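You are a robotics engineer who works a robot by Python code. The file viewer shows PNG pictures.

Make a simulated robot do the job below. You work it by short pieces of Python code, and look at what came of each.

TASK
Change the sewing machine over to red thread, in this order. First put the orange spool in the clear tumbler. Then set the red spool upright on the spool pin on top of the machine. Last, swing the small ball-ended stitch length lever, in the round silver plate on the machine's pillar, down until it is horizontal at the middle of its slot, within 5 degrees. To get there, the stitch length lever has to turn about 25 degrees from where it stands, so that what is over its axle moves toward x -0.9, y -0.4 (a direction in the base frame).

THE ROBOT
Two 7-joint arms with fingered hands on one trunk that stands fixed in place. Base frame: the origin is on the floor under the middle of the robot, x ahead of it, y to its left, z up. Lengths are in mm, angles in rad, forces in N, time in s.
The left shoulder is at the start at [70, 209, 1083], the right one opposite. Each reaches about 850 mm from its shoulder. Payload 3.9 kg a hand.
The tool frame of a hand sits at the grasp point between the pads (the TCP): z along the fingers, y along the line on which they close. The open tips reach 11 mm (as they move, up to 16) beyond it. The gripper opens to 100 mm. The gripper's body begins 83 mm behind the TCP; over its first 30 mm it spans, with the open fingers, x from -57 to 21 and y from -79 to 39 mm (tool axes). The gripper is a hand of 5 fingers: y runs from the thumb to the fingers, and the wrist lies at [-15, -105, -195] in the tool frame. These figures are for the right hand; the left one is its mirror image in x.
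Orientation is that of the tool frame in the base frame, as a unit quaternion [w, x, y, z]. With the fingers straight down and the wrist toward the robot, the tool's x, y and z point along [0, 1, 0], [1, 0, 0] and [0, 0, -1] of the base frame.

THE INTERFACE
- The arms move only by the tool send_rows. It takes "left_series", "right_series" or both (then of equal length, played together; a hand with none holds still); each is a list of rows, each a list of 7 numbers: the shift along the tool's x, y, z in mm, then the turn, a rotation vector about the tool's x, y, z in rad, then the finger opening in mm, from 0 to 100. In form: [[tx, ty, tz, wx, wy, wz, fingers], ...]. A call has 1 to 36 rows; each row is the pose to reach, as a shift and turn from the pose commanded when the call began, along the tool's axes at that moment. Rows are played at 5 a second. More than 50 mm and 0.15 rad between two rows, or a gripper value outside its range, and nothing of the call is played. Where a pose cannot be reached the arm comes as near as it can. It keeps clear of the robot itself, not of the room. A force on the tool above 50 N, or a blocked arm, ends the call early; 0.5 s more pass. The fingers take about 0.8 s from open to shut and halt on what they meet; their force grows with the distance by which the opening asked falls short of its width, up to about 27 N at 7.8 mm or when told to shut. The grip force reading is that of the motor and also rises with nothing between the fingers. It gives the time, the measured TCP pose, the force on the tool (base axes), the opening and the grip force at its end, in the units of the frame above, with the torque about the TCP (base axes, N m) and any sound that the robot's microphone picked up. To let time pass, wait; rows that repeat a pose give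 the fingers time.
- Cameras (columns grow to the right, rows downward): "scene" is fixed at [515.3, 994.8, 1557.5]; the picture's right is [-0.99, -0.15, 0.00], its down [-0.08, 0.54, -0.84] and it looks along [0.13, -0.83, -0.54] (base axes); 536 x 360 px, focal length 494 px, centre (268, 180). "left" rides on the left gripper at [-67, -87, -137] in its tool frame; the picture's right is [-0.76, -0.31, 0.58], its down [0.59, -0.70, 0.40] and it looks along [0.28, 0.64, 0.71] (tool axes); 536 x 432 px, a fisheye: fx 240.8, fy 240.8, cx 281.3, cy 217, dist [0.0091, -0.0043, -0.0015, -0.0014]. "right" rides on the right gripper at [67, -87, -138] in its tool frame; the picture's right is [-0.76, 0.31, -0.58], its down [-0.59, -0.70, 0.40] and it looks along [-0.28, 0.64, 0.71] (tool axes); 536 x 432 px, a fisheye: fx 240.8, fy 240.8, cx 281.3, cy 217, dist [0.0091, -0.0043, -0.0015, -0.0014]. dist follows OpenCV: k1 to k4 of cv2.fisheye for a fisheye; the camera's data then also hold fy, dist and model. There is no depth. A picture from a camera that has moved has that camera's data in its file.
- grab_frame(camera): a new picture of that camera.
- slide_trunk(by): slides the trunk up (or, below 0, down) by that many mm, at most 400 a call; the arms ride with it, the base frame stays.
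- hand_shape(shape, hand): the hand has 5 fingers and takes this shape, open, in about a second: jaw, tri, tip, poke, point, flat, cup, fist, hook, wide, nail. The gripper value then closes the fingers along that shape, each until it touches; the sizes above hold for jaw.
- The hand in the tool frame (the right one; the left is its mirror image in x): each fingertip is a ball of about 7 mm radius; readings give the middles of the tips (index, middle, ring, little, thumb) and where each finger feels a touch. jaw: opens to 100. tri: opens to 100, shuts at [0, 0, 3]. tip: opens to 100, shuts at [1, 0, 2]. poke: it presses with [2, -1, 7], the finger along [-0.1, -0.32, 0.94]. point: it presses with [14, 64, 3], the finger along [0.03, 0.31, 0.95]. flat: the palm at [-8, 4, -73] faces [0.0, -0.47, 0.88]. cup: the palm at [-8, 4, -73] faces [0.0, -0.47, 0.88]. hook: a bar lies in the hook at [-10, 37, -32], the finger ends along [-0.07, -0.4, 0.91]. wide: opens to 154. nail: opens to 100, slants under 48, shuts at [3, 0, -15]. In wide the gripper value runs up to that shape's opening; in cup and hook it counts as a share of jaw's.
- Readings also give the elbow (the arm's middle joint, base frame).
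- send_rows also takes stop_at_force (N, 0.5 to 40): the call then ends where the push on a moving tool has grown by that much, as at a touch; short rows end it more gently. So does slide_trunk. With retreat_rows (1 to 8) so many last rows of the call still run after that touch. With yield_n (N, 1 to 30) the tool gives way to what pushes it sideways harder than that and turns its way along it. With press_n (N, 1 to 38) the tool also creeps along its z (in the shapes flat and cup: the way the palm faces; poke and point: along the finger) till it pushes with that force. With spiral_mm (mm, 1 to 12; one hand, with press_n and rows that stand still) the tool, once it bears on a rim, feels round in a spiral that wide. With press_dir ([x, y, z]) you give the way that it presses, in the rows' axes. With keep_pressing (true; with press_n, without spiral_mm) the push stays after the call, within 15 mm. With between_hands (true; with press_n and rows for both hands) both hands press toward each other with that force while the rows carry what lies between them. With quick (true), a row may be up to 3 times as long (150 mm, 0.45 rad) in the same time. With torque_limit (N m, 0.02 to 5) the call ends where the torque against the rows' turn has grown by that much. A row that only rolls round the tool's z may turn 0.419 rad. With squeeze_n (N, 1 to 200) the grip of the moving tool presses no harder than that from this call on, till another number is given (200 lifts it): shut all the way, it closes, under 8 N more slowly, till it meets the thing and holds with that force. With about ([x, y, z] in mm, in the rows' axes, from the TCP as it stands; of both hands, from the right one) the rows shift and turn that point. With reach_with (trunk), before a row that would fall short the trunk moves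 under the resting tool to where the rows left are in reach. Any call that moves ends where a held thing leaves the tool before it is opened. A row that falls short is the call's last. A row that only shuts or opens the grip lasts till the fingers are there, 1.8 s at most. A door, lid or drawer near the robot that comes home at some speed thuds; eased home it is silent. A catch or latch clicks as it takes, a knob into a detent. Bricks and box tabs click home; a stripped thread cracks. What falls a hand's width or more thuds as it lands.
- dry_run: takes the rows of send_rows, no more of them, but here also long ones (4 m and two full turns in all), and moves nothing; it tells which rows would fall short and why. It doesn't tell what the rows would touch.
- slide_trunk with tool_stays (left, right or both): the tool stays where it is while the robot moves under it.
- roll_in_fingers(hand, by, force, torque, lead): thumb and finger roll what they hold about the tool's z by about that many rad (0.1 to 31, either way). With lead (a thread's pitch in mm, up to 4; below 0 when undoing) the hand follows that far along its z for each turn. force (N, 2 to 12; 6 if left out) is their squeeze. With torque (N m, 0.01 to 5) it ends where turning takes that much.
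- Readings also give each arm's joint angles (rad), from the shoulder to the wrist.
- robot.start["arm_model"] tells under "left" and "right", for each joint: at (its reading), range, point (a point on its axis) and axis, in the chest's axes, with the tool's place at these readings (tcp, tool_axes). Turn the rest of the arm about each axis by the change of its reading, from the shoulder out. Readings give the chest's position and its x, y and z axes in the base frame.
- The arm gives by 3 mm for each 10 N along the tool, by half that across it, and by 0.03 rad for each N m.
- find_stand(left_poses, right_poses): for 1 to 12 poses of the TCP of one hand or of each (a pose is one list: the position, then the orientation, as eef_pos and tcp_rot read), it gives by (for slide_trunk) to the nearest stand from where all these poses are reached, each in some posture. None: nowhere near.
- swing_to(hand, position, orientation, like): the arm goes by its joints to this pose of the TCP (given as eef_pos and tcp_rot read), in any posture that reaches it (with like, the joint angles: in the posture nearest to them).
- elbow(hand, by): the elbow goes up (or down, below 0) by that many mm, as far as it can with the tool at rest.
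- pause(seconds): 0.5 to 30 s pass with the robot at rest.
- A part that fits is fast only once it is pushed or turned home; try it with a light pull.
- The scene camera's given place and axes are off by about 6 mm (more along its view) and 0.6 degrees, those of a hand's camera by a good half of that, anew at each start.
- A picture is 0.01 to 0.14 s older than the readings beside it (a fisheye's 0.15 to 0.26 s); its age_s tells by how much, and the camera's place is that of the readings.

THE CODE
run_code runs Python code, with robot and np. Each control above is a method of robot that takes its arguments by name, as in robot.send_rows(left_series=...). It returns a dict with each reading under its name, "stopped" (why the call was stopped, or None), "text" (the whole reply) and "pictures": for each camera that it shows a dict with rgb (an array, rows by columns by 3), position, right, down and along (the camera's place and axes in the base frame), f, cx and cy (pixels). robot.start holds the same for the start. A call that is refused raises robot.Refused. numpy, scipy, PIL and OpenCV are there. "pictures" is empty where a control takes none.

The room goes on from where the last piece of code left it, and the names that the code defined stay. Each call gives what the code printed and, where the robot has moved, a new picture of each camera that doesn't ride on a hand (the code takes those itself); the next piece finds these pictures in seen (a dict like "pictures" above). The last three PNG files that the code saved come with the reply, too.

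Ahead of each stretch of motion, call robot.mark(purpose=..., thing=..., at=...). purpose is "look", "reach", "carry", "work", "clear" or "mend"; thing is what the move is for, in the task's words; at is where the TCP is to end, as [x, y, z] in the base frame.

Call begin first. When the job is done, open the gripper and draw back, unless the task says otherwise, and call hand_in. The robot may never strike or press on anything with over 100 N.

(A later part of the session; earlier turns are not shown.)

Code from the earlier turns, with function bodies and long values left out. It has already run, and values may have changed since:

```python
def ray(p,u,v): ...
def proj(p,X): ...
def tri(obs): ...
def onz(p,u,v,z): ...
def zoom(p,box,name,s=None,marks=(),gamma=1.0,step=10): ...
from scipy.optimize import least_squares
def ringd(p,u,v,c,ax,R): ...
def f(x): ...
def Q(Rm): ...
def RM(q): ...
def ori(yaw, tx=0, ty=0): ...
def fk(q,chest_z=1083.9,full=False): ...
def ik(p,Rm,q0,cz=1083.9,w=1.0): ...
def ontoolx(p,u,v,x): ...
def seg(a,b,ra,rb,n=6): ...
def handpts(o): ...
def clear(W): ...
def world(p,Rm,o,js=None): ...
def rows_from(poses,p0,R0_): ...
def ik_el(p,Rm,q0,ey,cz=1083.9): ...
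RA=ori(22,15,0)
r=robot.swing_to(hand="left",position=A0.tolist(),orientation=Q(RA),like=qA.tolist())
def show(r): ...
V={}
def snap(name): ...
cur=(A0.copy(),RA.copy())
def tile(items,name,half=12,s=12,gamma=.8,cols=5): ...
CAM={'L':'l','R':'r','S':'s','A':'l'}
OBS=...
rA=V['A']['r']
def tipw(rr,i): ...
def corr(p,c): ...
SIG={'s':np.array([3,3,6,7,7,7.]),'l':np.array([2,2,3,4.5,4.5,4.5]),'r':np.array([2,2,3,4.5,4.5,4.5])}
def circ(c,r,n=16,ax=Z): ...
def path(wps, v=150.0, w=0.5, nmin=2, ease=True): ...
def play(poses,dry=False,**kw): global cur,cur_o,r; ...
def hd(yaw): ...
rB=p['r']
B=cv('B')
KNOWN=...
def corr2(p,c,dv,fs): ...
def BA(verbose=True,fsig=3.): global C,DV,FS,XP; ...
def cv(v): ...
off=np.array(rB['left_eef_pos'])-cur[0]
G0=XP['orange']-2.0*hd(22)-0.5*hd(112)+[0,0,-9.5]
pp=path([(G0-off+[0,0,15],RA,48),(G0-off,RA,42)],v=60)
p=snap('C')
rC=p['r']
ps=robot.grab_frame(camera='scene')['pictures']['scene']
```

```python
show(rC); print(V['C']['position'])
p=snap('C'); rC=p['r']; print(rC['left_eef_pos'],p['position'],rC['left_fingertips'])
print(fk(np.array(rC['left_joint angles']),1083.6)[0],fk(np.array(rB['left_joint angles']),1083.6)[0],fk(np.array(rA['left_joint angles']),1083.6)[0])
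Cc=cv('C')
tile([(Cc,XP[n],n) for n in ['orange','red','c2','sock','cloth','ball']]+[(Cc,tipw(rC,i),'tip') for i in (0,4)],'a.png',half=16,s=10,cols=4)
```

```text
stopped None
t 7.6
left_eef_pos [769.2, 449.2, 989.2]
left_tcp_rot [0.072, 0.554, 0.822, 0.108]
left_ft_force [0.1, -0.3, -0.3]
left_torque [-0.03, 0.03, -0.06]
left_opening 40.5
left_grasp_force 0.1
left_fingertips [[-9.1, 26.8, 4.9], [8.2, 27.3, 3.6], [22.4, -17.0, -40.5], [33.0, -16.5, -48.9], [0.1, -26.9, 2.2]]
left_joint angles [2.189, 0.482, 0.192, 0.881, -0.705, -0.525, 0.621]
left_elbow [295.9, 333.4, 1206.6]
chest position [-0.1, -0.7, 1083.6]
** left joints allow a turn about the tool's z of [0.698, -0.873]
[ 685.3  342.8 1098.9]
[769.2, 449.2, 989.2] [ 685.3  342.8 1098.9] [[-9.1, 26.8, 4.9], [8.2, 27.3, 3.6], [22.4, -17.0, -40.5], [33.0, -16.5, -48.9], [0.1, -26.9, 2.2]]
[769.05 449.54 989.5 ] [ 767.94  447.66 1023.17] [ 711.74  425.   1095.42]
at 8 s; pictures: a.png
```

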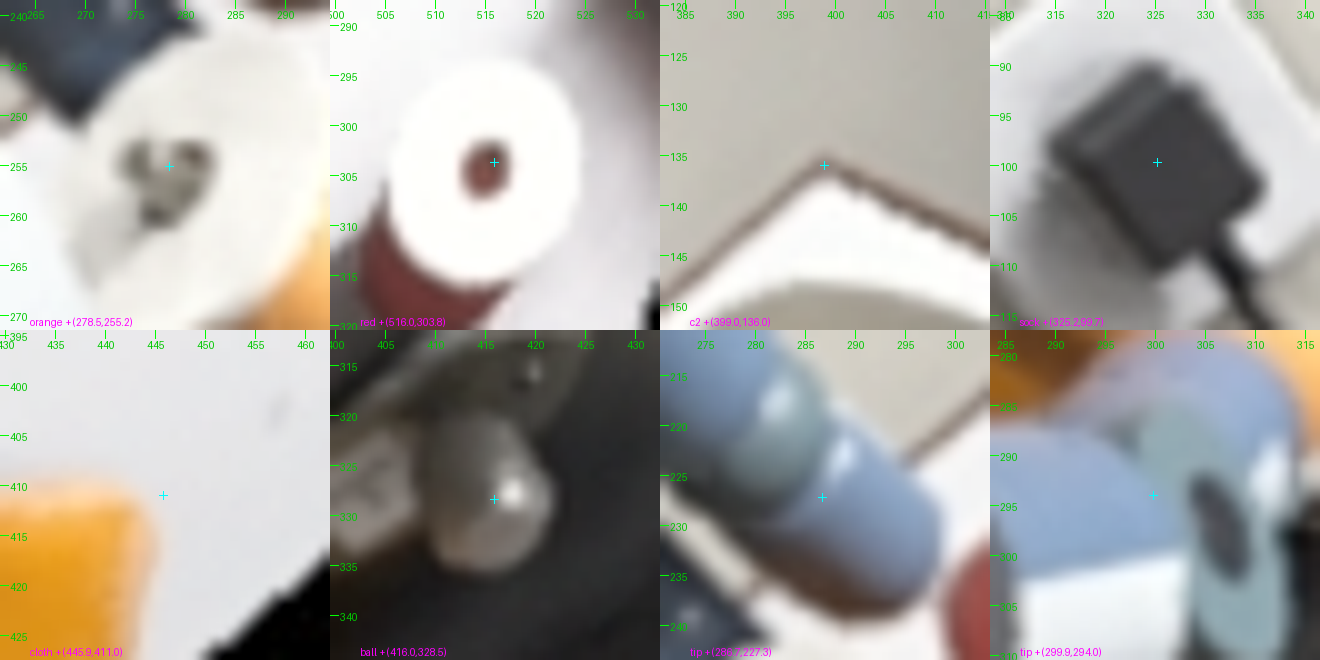

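```python
for n,o in {'orange':(278.7,256.4,.6),'red':(515.1,304.5,.3),'c2':(398.7,135.8,.6),'sock':(325,100.2,.5),'cloth':(445.5,410,1.2),'ball':(415.5,329.3,.7)}.items(): OBS[n].append(('C',)+o)
g=G0+[0.2,0.2,0]
play([(g,RA,33.),(g,RA,0.)],squeeze_n=8)
p=snap('D'); CAM['D']='l'; rD=p['r']; print(p['position'],fk(np.array(rD['left_joint angles']),1083.6)[0])
zoom(cv('D'),(240,200,360,320),'b.png',8,gamma=1.0,marks=circ(XP['orange'],13.5)+[XP['orange']]+[tipw(r,i) for i in (0,1,4)])
```

```text
stopped None
t 9.3
left_eef_pos [768.9, 448.5, 987.2]
left_tcp_rot [0.072, 0.554, 0.822, 0.107]
left_ft_force [0.3, -0.2, 0.1]
left_torque [0.02, 0.03, 0.03]
left_opening 20.9
left_grasp_force 5.6
left_fingertips [[-7.6, 14.3, 3.5], [9.0, 16.5, 4.1], [22.9, -18.5, -46.3], [31.6, -16.8, -53.7], [0.3, -19.0, 1.1]]
left_joint angles [2.19, 0.48, 0.187, 0.888, -0.709, -0.52, 0.627]
left_elbow [295.9, 333.4, 1206.6]
chest position [0.1, -0.7, 1083.6]
** left_touch [[-6.3, 8.9, -0.3], [7.3, 10.4, 3.3], None, None, [2.3, -14.3, 4.3]]
** left joints allow a turn about the tool's z of [0.698, -0.873]
cmd [767.95 448.3  986.81] rot err [-0.97  2.89  0.77]
[ 684.4  342.5 1097.7] [768.5  448.79 987.37]
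b.png box (240, 200, 360, 320) scale 8
at 9 s; pictures: scene, a.png, b.png
```

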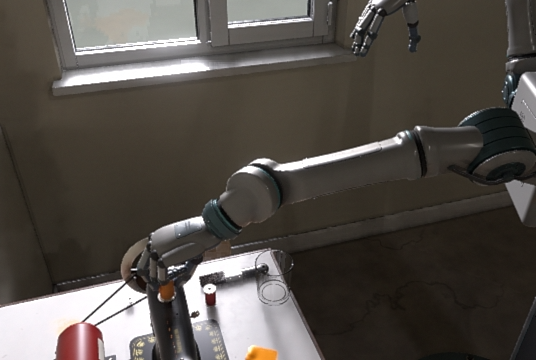

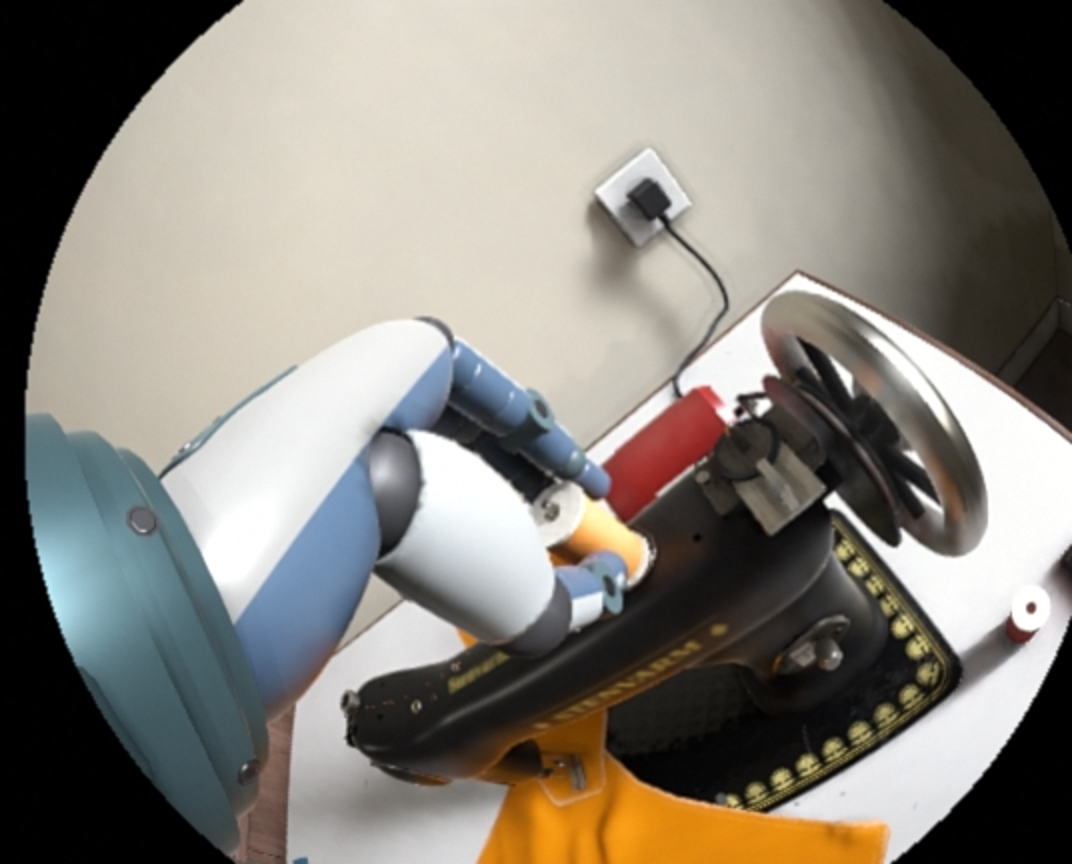

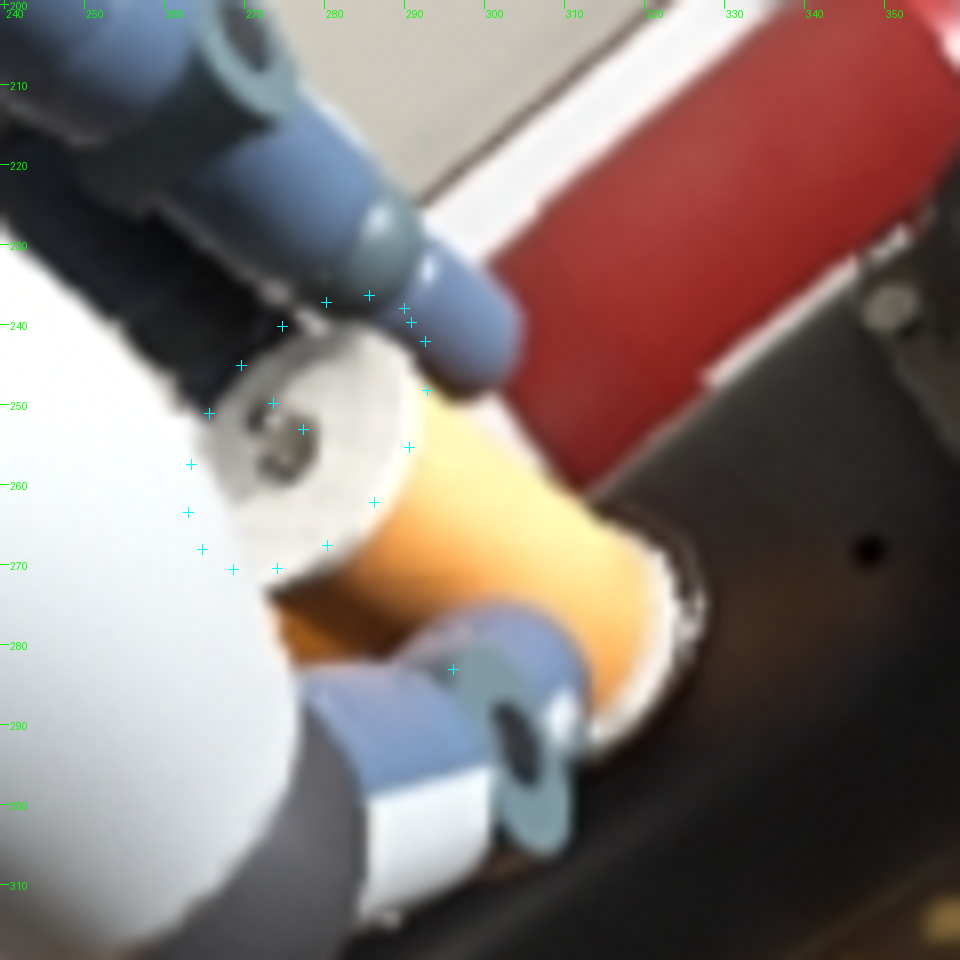

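```python
robot.mark(purpose="carry",thing="orange spool",at=[624,230,835])
g=cur[0].copy(); G_orange=g.copy()
play([(g+[0,0,h],RA,0.) for h in (4,11,20,30,41,52,60,64)])
p=snap('E'); CAM['E']='l'; rE=p['r']; print(p['position'],fk(np.array(rE['left_joint angles']),1083.6)[0])
zoom(cv('E'),(250,215,380,345),'b.png',8,gamma=.9,marks=[XP['orange'],XP['orange']-[0,0,42]])
ps=robot.grab_frame(camera='scene')['pictures']['scene']; V['E_s']=ps
zoom(corr(ps,C['s']),(130,220,200,310),'c.png',11,gamma=.8,marks=[XP['orange'],XP['orange']-[0,0,42]],step=5)
```

```text
stopped None
t 11.4
left_eef_pos [768.0, 448.4, 1050.4]
left_tcp_rot [0.072, 0.554, 0.822, 0.107]
left_ft_force [-0.5, 0.3, -0.7]
left_torque [0.01, 0.02, 0.0]
left_opening 20.4
left_grasp_force 5.4
left_fingertips [[-8.1, 13.0, 3.3], [9.0, 16.5, 4.1], [23.2, -18.2, -54.1], [31.8, -17.2, -61.6], [0.3, -19.0, 1.1]]
left_joint angles [2.238, 0.478, 0.253, 0.787, -0.62, -0.693, 0.565]
left_elbow [293.8, 333.5, 1221.4]
chest position [-0.1, -0.7, 1083.6]
** left_touch [[-5.4, 7.6, 1.7], [6.6, 10.2, 3.6], None, None, [1.8, -12.6, 2.5]]
** left joints allow a turn about the tool's z of [0.524, -0.698]
cmd [ 767.95  448.3  1050.81] rot err [-0.97  2.89  0.77]
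[ 684.5  341.3 1161.2] [ 768.34  448.5  1052.49]
b.png box (250, 215, 380, 345) scale 8
c.png box (130, 220, 200, 310) scale 11
at 11 s; pictures: scene, a.png, b.png, c.png
```

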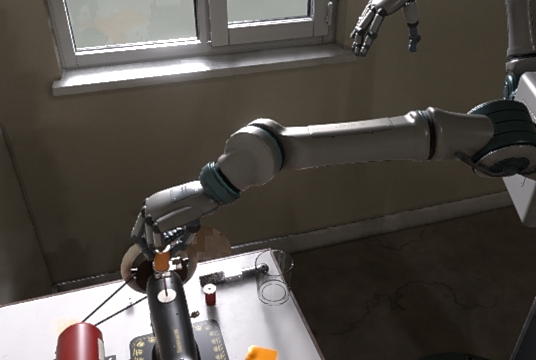

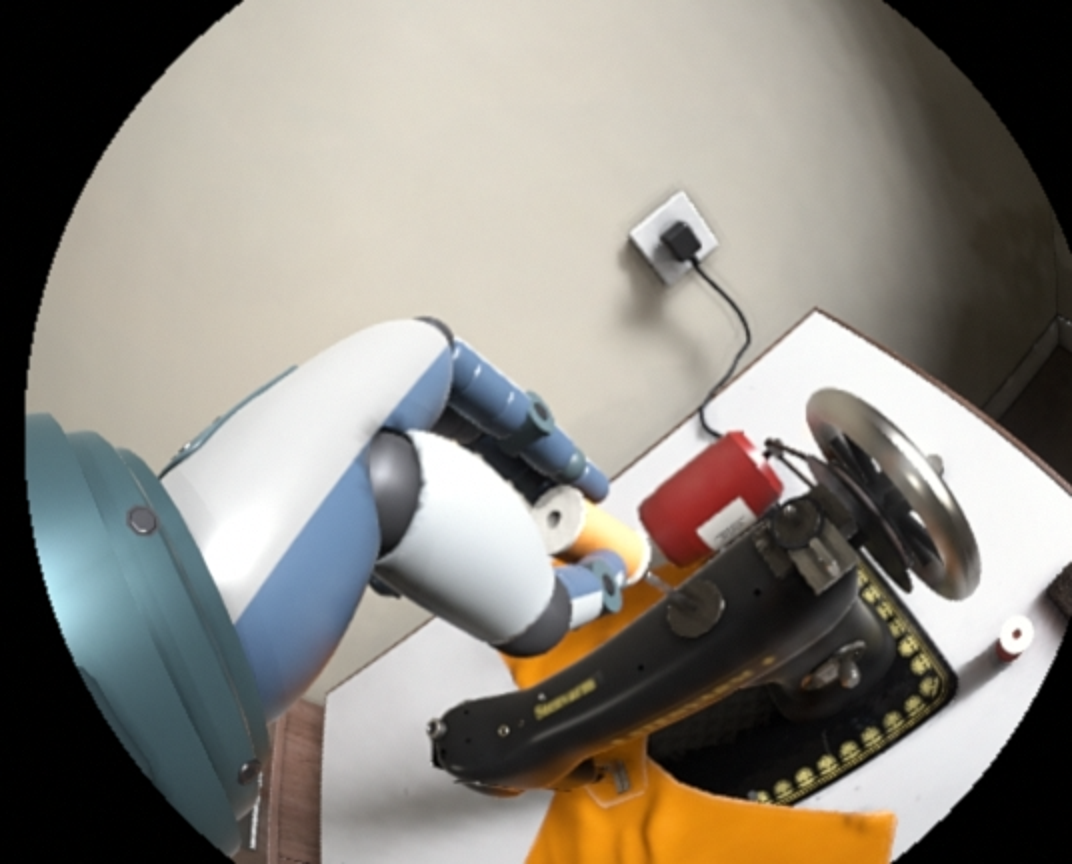

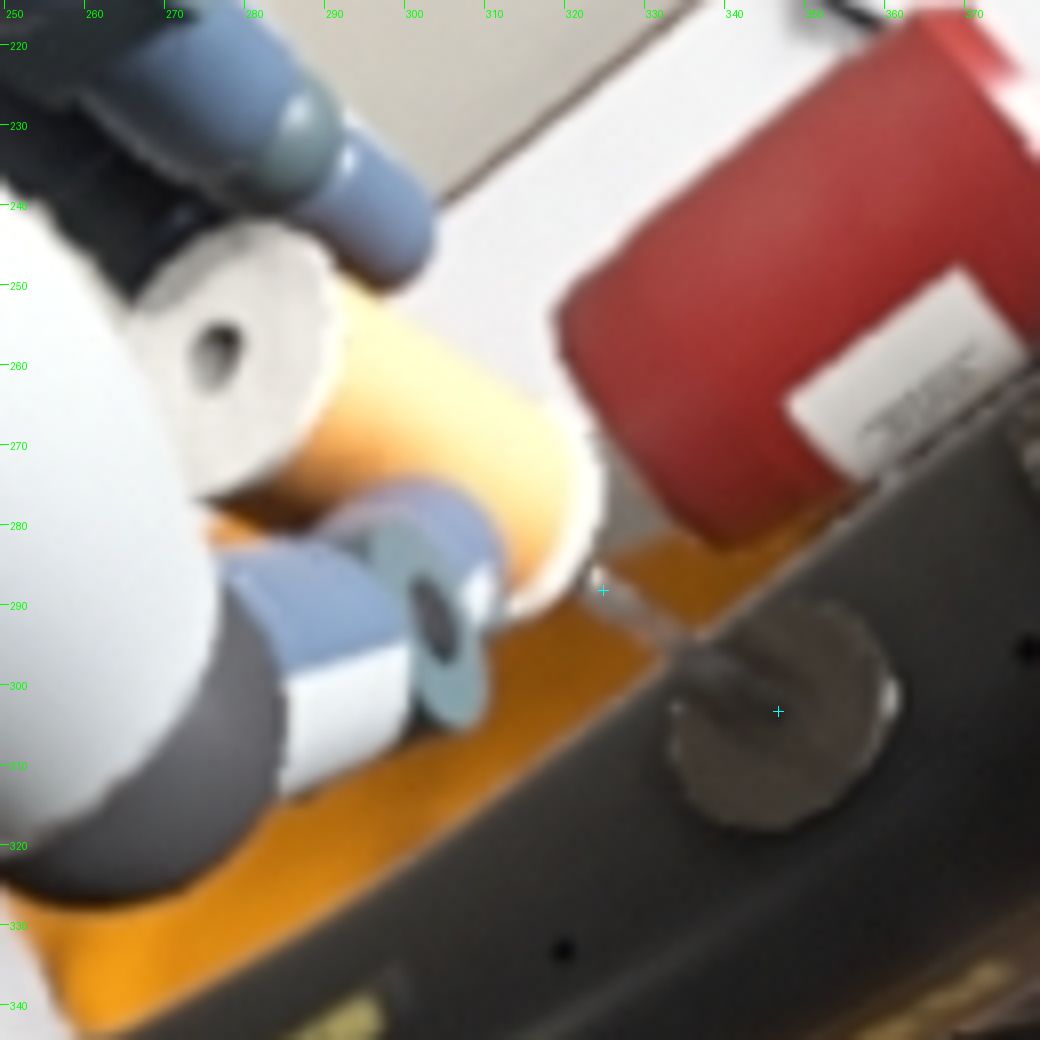

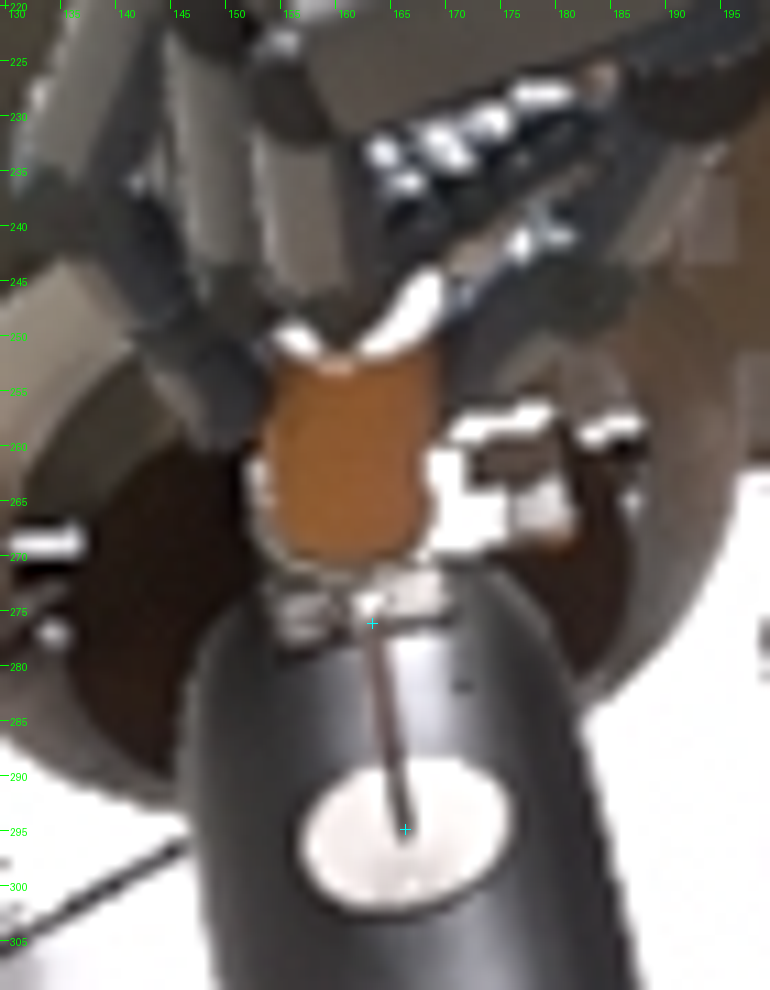

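```python
OBS['red'].append(('E',507.7,316.8,.8))
E=cv('E')
tile([(E,XP[n],n) for n in ['red','c2','sock','cloth','ball']]+[(E,(324,287),'pin'),(V['E_s'],(163.3,276),'pin')]+[(cv('C'),(350.3,270.3),'oil'),(cv('E'),(378,295.7),'oil'),(V['E_s'],(171.3,281.6),'oil')],'a.png',half=14,s=10,cols=5)
OBS['red'].pop()
tp,tR=cur
Es=corr(V['E_s'],C['s'])
for n,u,v,x in [('thumbIP',181,247,0),('thumbIP outer',186.5,249,0),('thumbMCP',190,226,0),('mPIP',136,240,9),('mPIP outer',130,240,9),('mDIP',145,251,9),('mDIP outer',141,253,9),('rPIP',150,247,27),('lPIP',159.5,248,43)]:
    print(n,ontoolx(Es,u,v,x))
zoom(Es,(120,200,210,290),'c.png',11,gamma=.55,step=5,marks=[tipw(rE,i) for i in range(5)])
for yaw in (10,25):
    RT=ori(yaw,3,0)
    pp=path([([700,365,1030],ori((22+yaw)/2,11),0),([636,250,950],ori(yaw,5),0),([624,231,895],RT,0),([624,231,840],RT,0)],v=170)
    play(pp,dry=True)
for tx in (12,9,7,5):
    d=robot.dry_run(left_series=rows_from([(G_orange+[0,0,50],ori(24,tx),0),(G_orange,ori(24,tx),0)],*cur)); print(tx,d['text'][:300])
```

```text
thumbIP [  0.   -30.34  -7.46]
thumbIP outer [  0.   -39.45  -4.08]
thumbMCP [  0.   -37.   -48.67]
mPIP [  9.    39.14 -23.44]
mPIP outer [  9.    47.59 -22.82]
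mDIP [ 9.   23.66 -3.56]
mDIP outer [ 9.   28.96  0.66]
rPIP [ 27.    19.98 -26.45]
lPIP [ 43.     8.94 -38.66]
c.png box (120, 200, 210, 290) scale 11
15 every row is in reach
left fingertips at the last pose, as now bent (base frame): [[638.0, 225.0, 838.0], [638.0, 243.0, 837.0], [599.0, 250.0, 893.0], [599.0, 259.0, 901.0], [605.0, 228.0, 837.0]]
15 every row is in reach
left fingertips at the last pose, as now bent (base frame): [[639.0, 229.0, 838.0], [635.0, 246.0, 837.0], [595.0, 243.0, 893.0], [592.0, 251.0, 901.0], [607.0, 223.0, 837.0]]
12 every row is in reach
left fingertips at the last pose, as now bent (base frame): [[783.0, 446.0, 987.0], [779.0, 463.0, 986.0], [731.0, 457.0, 1036.0], [728.0, 465.0, 1044.0], [751.0, 441.0, 981.0]]
9 every row is in reach
left fingertips at the last pose, as now bent (base frame): [[783.0, 446.0, 986.0], [779.0, 463.0, 985.0], [734.0, 458.0, 1037.0], [731.0, 467.0, 1045.0], [751.0, 441.0, 982.0]]
7 every row is in reach
left fingertips at the last pose, as now bent (base frame): [[783.0, 446.0, 985.0], [779.0, 463.0, 985.0], [735.0, 459.0, 1038.0], [733.0, 468.0, 1046.0], [751.0, 441.0, 982.0]]
5 every row is in reach
left fingertips at the last pose, as now bent (base frame): [[783.0, 446.0, 985.0], [779.0, 463.0, 984.0], [737.0, 460.0, 1039.0], [735.0, 468.0, 1047.0], [751.0, 441.0, 983.0]]
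at 11 s; pictures: scene, a.png, c.png
```

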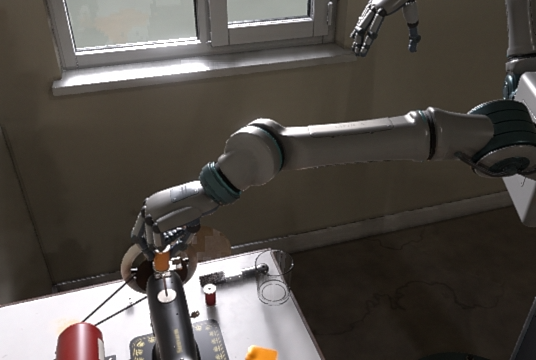

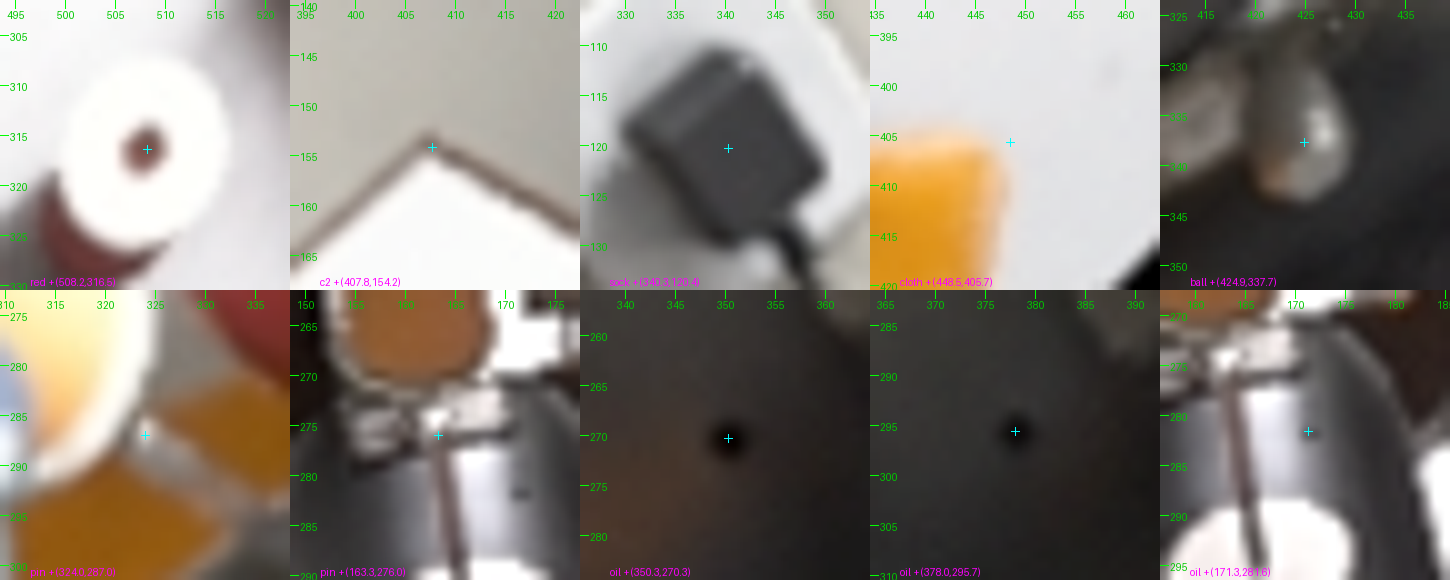

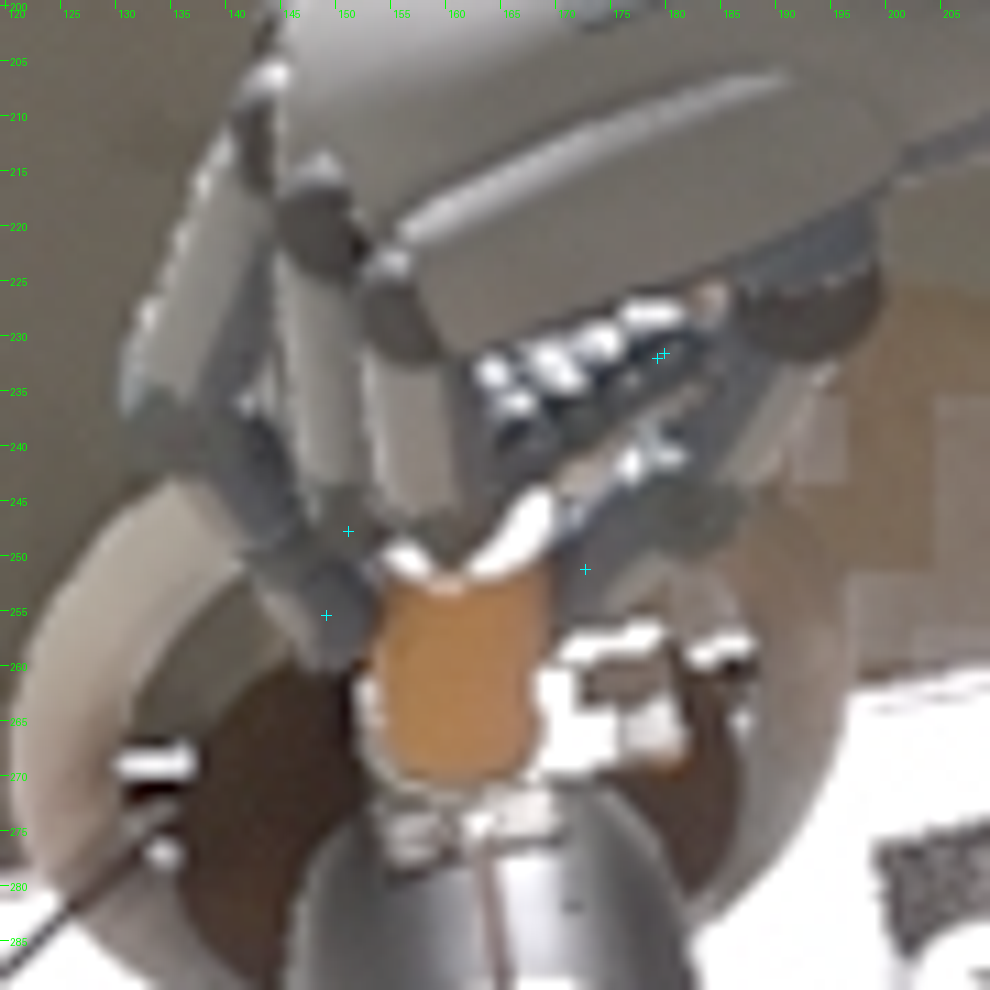

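```python
for n,o in {'red':(507.9,316.5,.3),'c2':(407.4,154,.6),'sock':(340,120.4,.5),'ball':(424.6,338.5,.8)}.items(): OBS[n].append(('E',)+o)
OBS['oil']=[('A',370.8,269.8,.4),('C',350.3,270.5,.3),('E',378.1,295.8,.3),('S',171.5,281.8,.4),('B',366.3,285.8,.7)]
OBS['seat']=[('S',166.3,295.2,.3),('E',347.3,303.7,.5)]
OBS['pin']=[('S',162.9,274.5,.7),('E',324,286.9,.6)]
CAM.pop('D',None)
BA()
def fingers(o):
    d=(o-21)/2; s=[]
    for x,dy in ((-8.5,-2),(9,0)):
        s+=seg((x,16.5+dy+d,4),(x,24+dy+.9*d,-4),7.3,8,3)+seg((x,24+dy+.9*d,-4),(x*1.1,39+dy+.55*d,-24),8,9.5,6)+seg((x*1.1,39+dy+.55*d,-24),(x*1.2,28,-80),9.5,10)
    s+=seg((0,-19-d,1.5),(0,-30-.8*d,-8),8,10,4)+seg((0,-30-.8*d,-8),(0,-37-.3*d,-49),9.5,13,8)
    s+=seg((28,22,-80),(27,20,-27),11,10,8)+seg((27,20,-27),(24,-17,-45),10,8)+seg((47,14,-81),(43,9,-39),11,10)
    return np.array(s)
def gl_clear(p_,Rm,o):
    H=fingers(o); W=H[:,:3]@Rm.T+p_; rad=np.hypot(W[:,0],W[:,1])
    return np.min(np.hypot(rad-37.7,np.maximum(W[:,2],0))-1.4-H[:,3])
for tx in (-10,0,5,10,15,20,30):
  for ty in (0,10):
    Rm=ori(0,tx,ty); best=None
    for z in np.arange(-20,15,1.):
        c=max((min(gl_clear(np.array([x,y,z]),Rm,21),gl_clear(np.array([x,y,z]),Rm,31)),x,y) for x in range(-10,16,1) for y in (-3,0,3))
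        if c[0]>=2.5: best=(z,c); break
    print(tx,ty,best,'spool bottom',(Rm@[.5,-6,34]+[best[1][1],best[1][2],best[0]]))
```

```text
{'s': array([-0.55,  0.47,  6.14, -4.12,  0.28, -0.22]), 'l': array([-1.05,  2.22,  3.61, -5.79, -1.64,  0.91]), 'r': array([ 0.79,  0.51, -1.1 , -3.4 ,  1.07,  3.94])} 1.3470850278174928 {'L': array([ 0.17,  0.3 , -0.06, -0.97,  0.78,  0.43]), 'A': array([-0.44, -0.21,  0.84,  1.48, -2.86, -0.54]), 'B': array([ 0.13, -0.06, -0.46, -0.32,  1.14,  0.27]), 'C': array([-0.04, -0.56, -0.26, -0.  ,  0.49, -0.23]), 'E': array([ 0.08,  0.09,  0.03, -0.04,  0.26,  0.19])} chi2 39.34433280097171 99
orange [769.3  449.4  996.17] sd [0.6 0.7 0.7] [('L', [-0.0, 0.1]), ('R', [0.2, -0.0]), ('S', [0.1, 0.1]), ('A', [0.1, 0.1]), ('B', [-0.1, -0.1]), ('C', [-0.2, -0.1])]
red [753.08 275.91 797.32] sd [1.  1.1 1.5] [('L', [-0.0, 0.2]), ('R', [0.1, 0.1]), ('S', [0.1, 0.0]), ('A', [-0.4, -0.1]), ('B', [0.1, 0.1]), ('C', [0.2, -0.1]), ('E', [-0.0, 0.0])]
c1 [656.04  88.78 759.47] sd [2.1 2.4 3.5] [('L', [0.0, -0.1]), ('R', [-0.3, 0.1]), ('S', [-0.2, -0.1])]
c2 [1196.26  358.92  758.35] sd [8.4 1.6 6.3] [('L', [-0.0, -0.3]), ('R', [0.0, -0.2]), ('A', [-0.0, -0.3]), ('B', [-0.0, -0.0]), ('C', [0.0, 0.4]), ('E', [0.1, 0.1])]
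sock [1199.44  462.78  925.85] sd [6.7 2.1 3.2] [('L', [-0.1, -0.0]), ('R', [-0.2, 0.1]), ('A', [-0.2, -0.1]), ('B', [0.1, -0.0]), ('C', [0.0, -0.0]), ('E', [0.1, 0.0])]
thimble [922.95 300.88 766.01] sd [1.6 1.3 2.1] [('R', [0.2, 0.2]), ('A', [-0.1, -0.1]), ('S', [0.2, 0.1])]
cloth [648.94 370.48 757.11] sd [1.2 1.3 2.3] [('L', [0.3, 0.1]), ('R', [0.2, 0.1]), ('A', [0.0, -0.6]), ('S', [-1.0, 0.2]), ('B', [0.2, 0.7]), ('C', [-0.2, 0.9])]
rim [623.52 230.77 847.68] sd [1.4 1.5 2.1] [('L', [0.3, -0.1]), ('R', [-0.3, -0.1]), ('S', [-0.2, 0.1])]
gbot [623.91 229.55 758.98] sd [1.5 1.7 2.5] [('L', [0.0, -0.1]), ('R', [-0.1, 0.0]), ('S', [-0.0, 0.0])]
bed [733.13 321.76 758.5 ] sd [1.8 1.7 3.1] [('L', [0.6, -0.3]), ('R', [-1.0, 0.5]), ('S', [-0.9, -0.5]), ('A', [-0.4, 0.4])]
brush [657.17 165.95 771.66] sd [1.5 1.8 2.5] [('R', [-0.1, 0.0]), ('S', [-0.0, -0.0])]
ball [744.45 392.11 849.88] sd [1.  0.9 1.9] [('S', [0.8, 0.2]), ('A', [-0.1, 0.1]), ('R', [-0.7, -0.9]), ('B', [0.1, -0.2]), ('C', [-0.1, -0.0]), ('E', [0.1, -0.6])]
oil [771.73 417.04 951.78] sd [0.7 0.7 1. ] [('A', [-0.0, -0.0]), ('C', [0.0, -0.1]), ('E', [0.0, 0.1]), ('S', [-0.2, -0.1]), ('B', [-0.0, -0.0])]
seat [769.43 449.12 953.17] sd [0.7 0.8 0.9] [('S', [0.1, 0.0]), ('E', [-0.0, -0.1])]
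pin [769.61 448.59 998.66] sd [0.9 0.9 1.2] [('S', [0.3, 0.1]), ('E', [-0.0, -0.1])]
[('S', [-0.1, -0.8]), ('S', [-0.7, -0.8]), ('S', [0.2, 0.5]), ('S', [-0.5, 1.1]), ('B', [0.0, 0.5]), ('B', [-0.0, 1.0]), ('S', [-0.2, -0.1]), ('S', [-0.1, -0.2])]
-10 0 (np.float64(6.0), (np.float64(2.860681275944353), -5, -3)) spool bottom [-16.81  -2.5  -26.44]
-10 10 (np.float64(6.0), (np.float64(2.939359845902551), -5, 0)) spool bottom [-16.81   6.13 -25.86]
0 0 (np.float64(6.0), (np.float64(2.7254891281010476), 1, 0)) spool bottom [ -5.    0.5 -28. ]
0 10 (np.float64(6.0), (np.float64(2.687524021789466), 1, 0)) spool bottom [ -5.    6.4 -27.4]
5 0 (np.float64(7.0), (np.float64(2.615334358257849), 5, -3)) spool bottom [  1.99  -2.5  -27.39]
5 10 (np.float64(8.0), (np.float64(3.3608070975170126), 4, 0)) spool bottom [  0.99   6.46 -25.78]
10 0 (np.float64(9.0), (np.float64(3.2245218081798654), 7, -3)) spool bottom [  7.    -2.5  -25.53]
10 10 (np.float64(8.0), (np.float64(2.5738695415499864), 7, 0)) spool bottom [  7.     6.49 -25.91]
15 0 (np.float64(9.0), (np.float64(2.966905930881654), 10, 0)) spool bottom [ 13.     0.5  -25.39]
15 10 (np.float64(9.0), (np.float64(2.814261573557019), 9, 0)) spool bottom [ 12.     6.46 -24.79]
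20 0 (np.float64(7.0), (np.float64(2.5924383504044863), 11, 0)) spool bottom [ 16.99   0.5  -27.  ]
20 10 (np.float64(8.0), (np.float64(2.6924395995411983), 11, 3)) spool bottom [ 16.99   9.4  -25.4 ]
30 0 (np.float64(9.0), (np.float64(2.9989347802360165), 15, 0)) spool bottom [ 26.8    0.5  -23.44]
30 10 (np.float64(9.0), (np.float64(3.0036757201119872), 15, 0)) spool bottom [ 26.8    6.13 -22.87]
at 11 s; pictures: none, as the robot has not moved
```

```python
RT=ori(20,0,0); T0=XP['rim']+1.0*hd(20)
pp=path([([705,372,1035],ori(21,11),0),([640,258,958],ori(20,3),0),([T0[0],T0[1],898],RT,0)],v=170)
d=play(pp,dry=True)
if 'every row' in d['text']:
    play(pp)
    p=snap('F'); CAM['F']='l'; rF=p['r']; print(p['position'],fk(np.array(rF['left_joint angles']),rF['chest position'][2])[0])
    zoom(cv('F'),(230,200,420,390),'b.png',5,gamma=1.,marks=circ(XP['rim'],39,24)+[XP['rim'],XP['gbot']])
    ps=robot.grab_frame(camera='scene')['pictures']['scene']; V['F_s']=ps
    zoom(corr(ps,C['s']),(230,200,320,310),'c.png',9,gamma=.6,marks=circ(XP['rim'],39,12)+[tipw(rF,i) for i in (0,1,4)],step=5)
```

```text
13 every row is in reach
left fingertips at the last pose, as now bent (base frame): [[639.0, 228.0, 895.0], [636.0, 245.0, 894.0], [599.0, 246.0, 952.0], [598.0, 255.0, 960.0], [607.0, 225.0, 896.0]]
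stopped None
t 14.4
left_eef_pos [624.3, 231.7, 896.9]
left_tcp_rot [0.0, 0.573, 0.819, 0.001]
left_ft_force [0.3, -0.5, -0.1]
left_torque [0.02, 0.0, 0.03]
left_opening 15.1
left_grasp_force 5.7
left_fingertips [[-9.4, 12.3, 3.4], [8.7, 15.1, 4.5], [22.4, -19.2, -54.9], [31.8, -17.2, -61.6], [1.1, -19.3, 3.0]]
left_joint angles [2.541, 0.002, 0.002, 1.74, -0.787, -0.321, 1.211]
left_elbow [256.1, 212.0, 1304.8]
chest position [-0.0, -0.9, 1084.1]
** left_touch [[-6.2, 6.4, 3.7], [6.8, 9.8, 3.8], None, None, [2.2, -14.0, 3.7]]
** left joints allow a turn about the tool's z of [2.269, -1.745]
cmd [624.46 231.11 898.  ] rot err [ 1.64 -1.15  0.77]
[ 566.5  138.8 1034.4] [624.22 230.51 897.29]
b.png box (230, 200, 420, 390) scale 5
c.png box (230, 200, 320, 310) scale 9
at 14 s; pictures: scene, a.png, b.png, c.png
```

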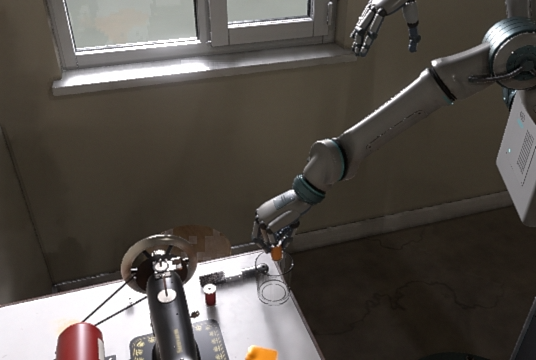

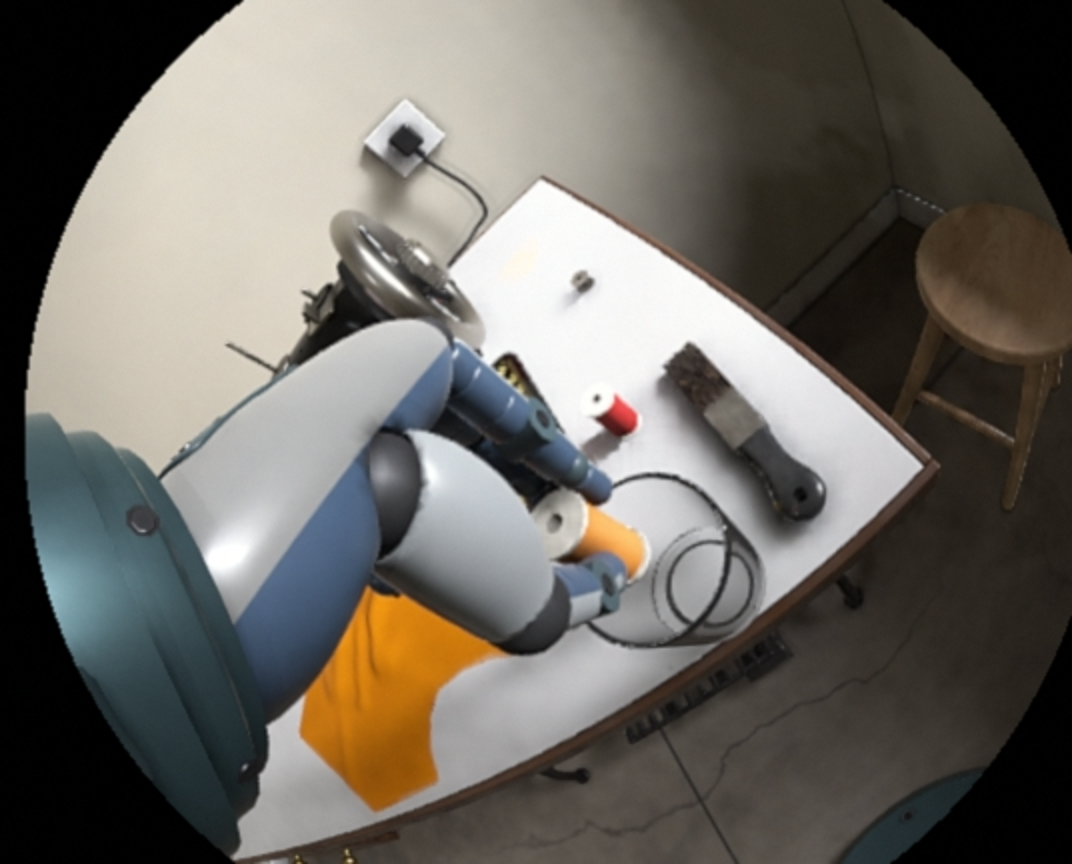

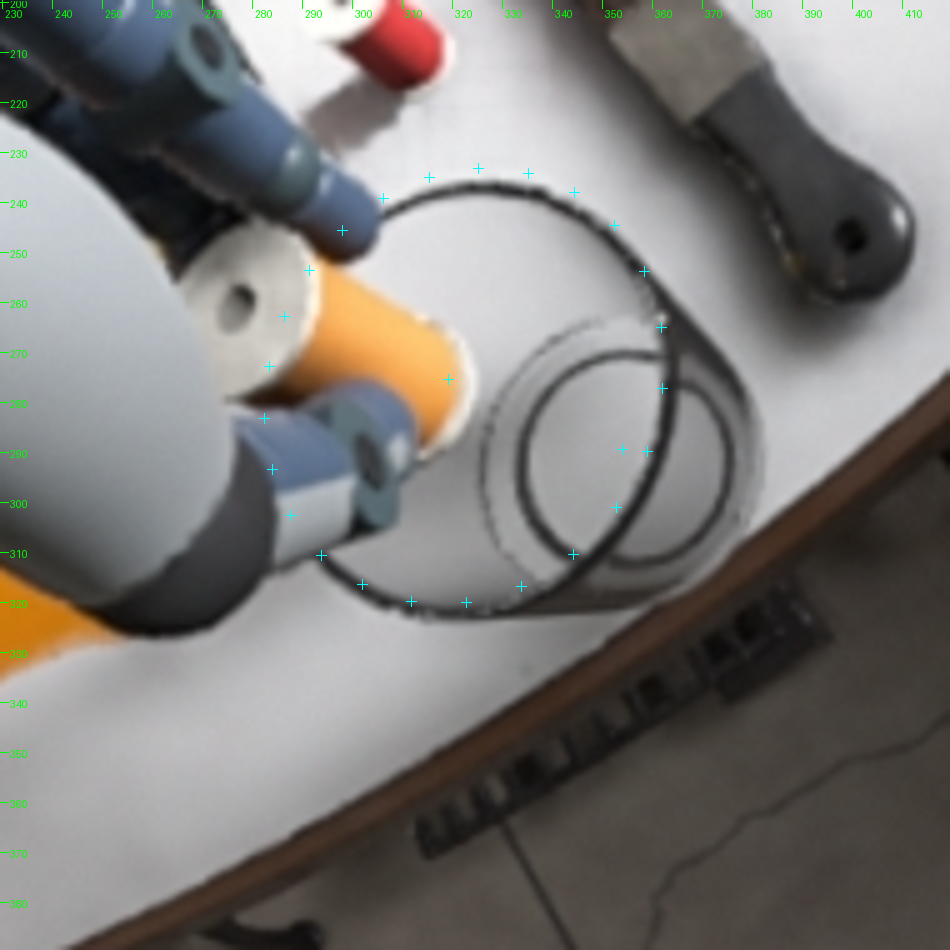

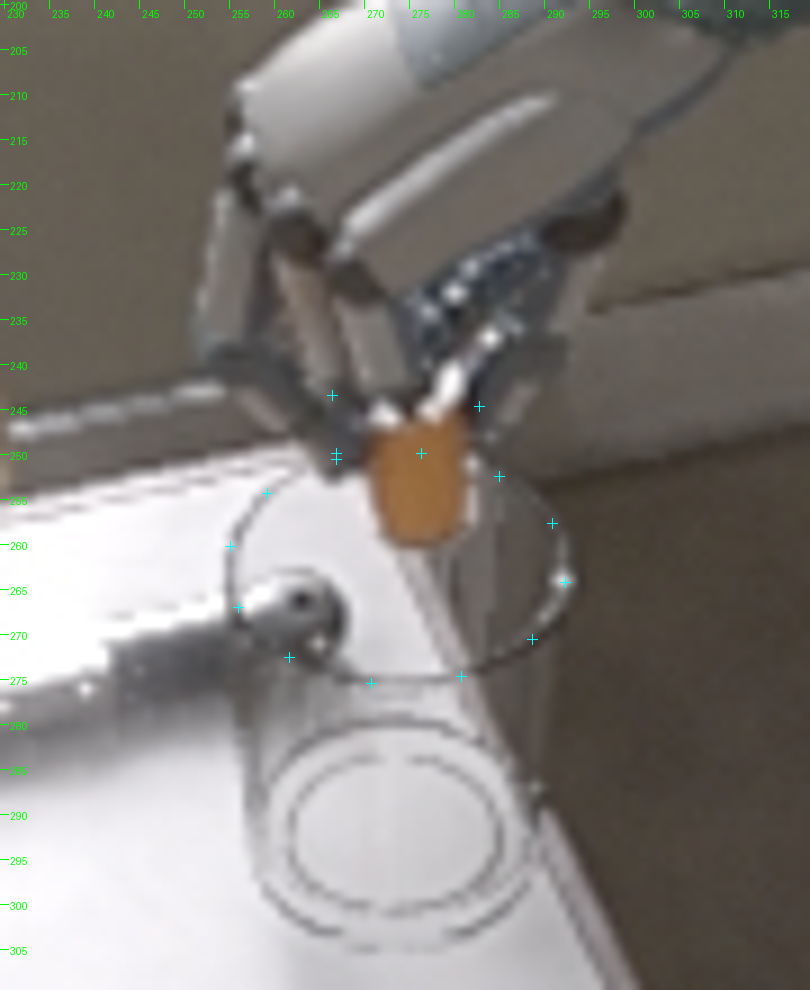

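```python
F=cv('F')
tile([(F,XP[n],n) for n in ['red','c1','c2','sock','cloth','thimble','brush','pin']],'a.png',half=14,s=12,cols=4)
zoom(F,(280,225,390,335),'b.png',9,gamma=1.,step=5)
```

```text
b.png box (280, 225, 390, 335) scale 9
at 14 s; pictures: a.png, b.png
```

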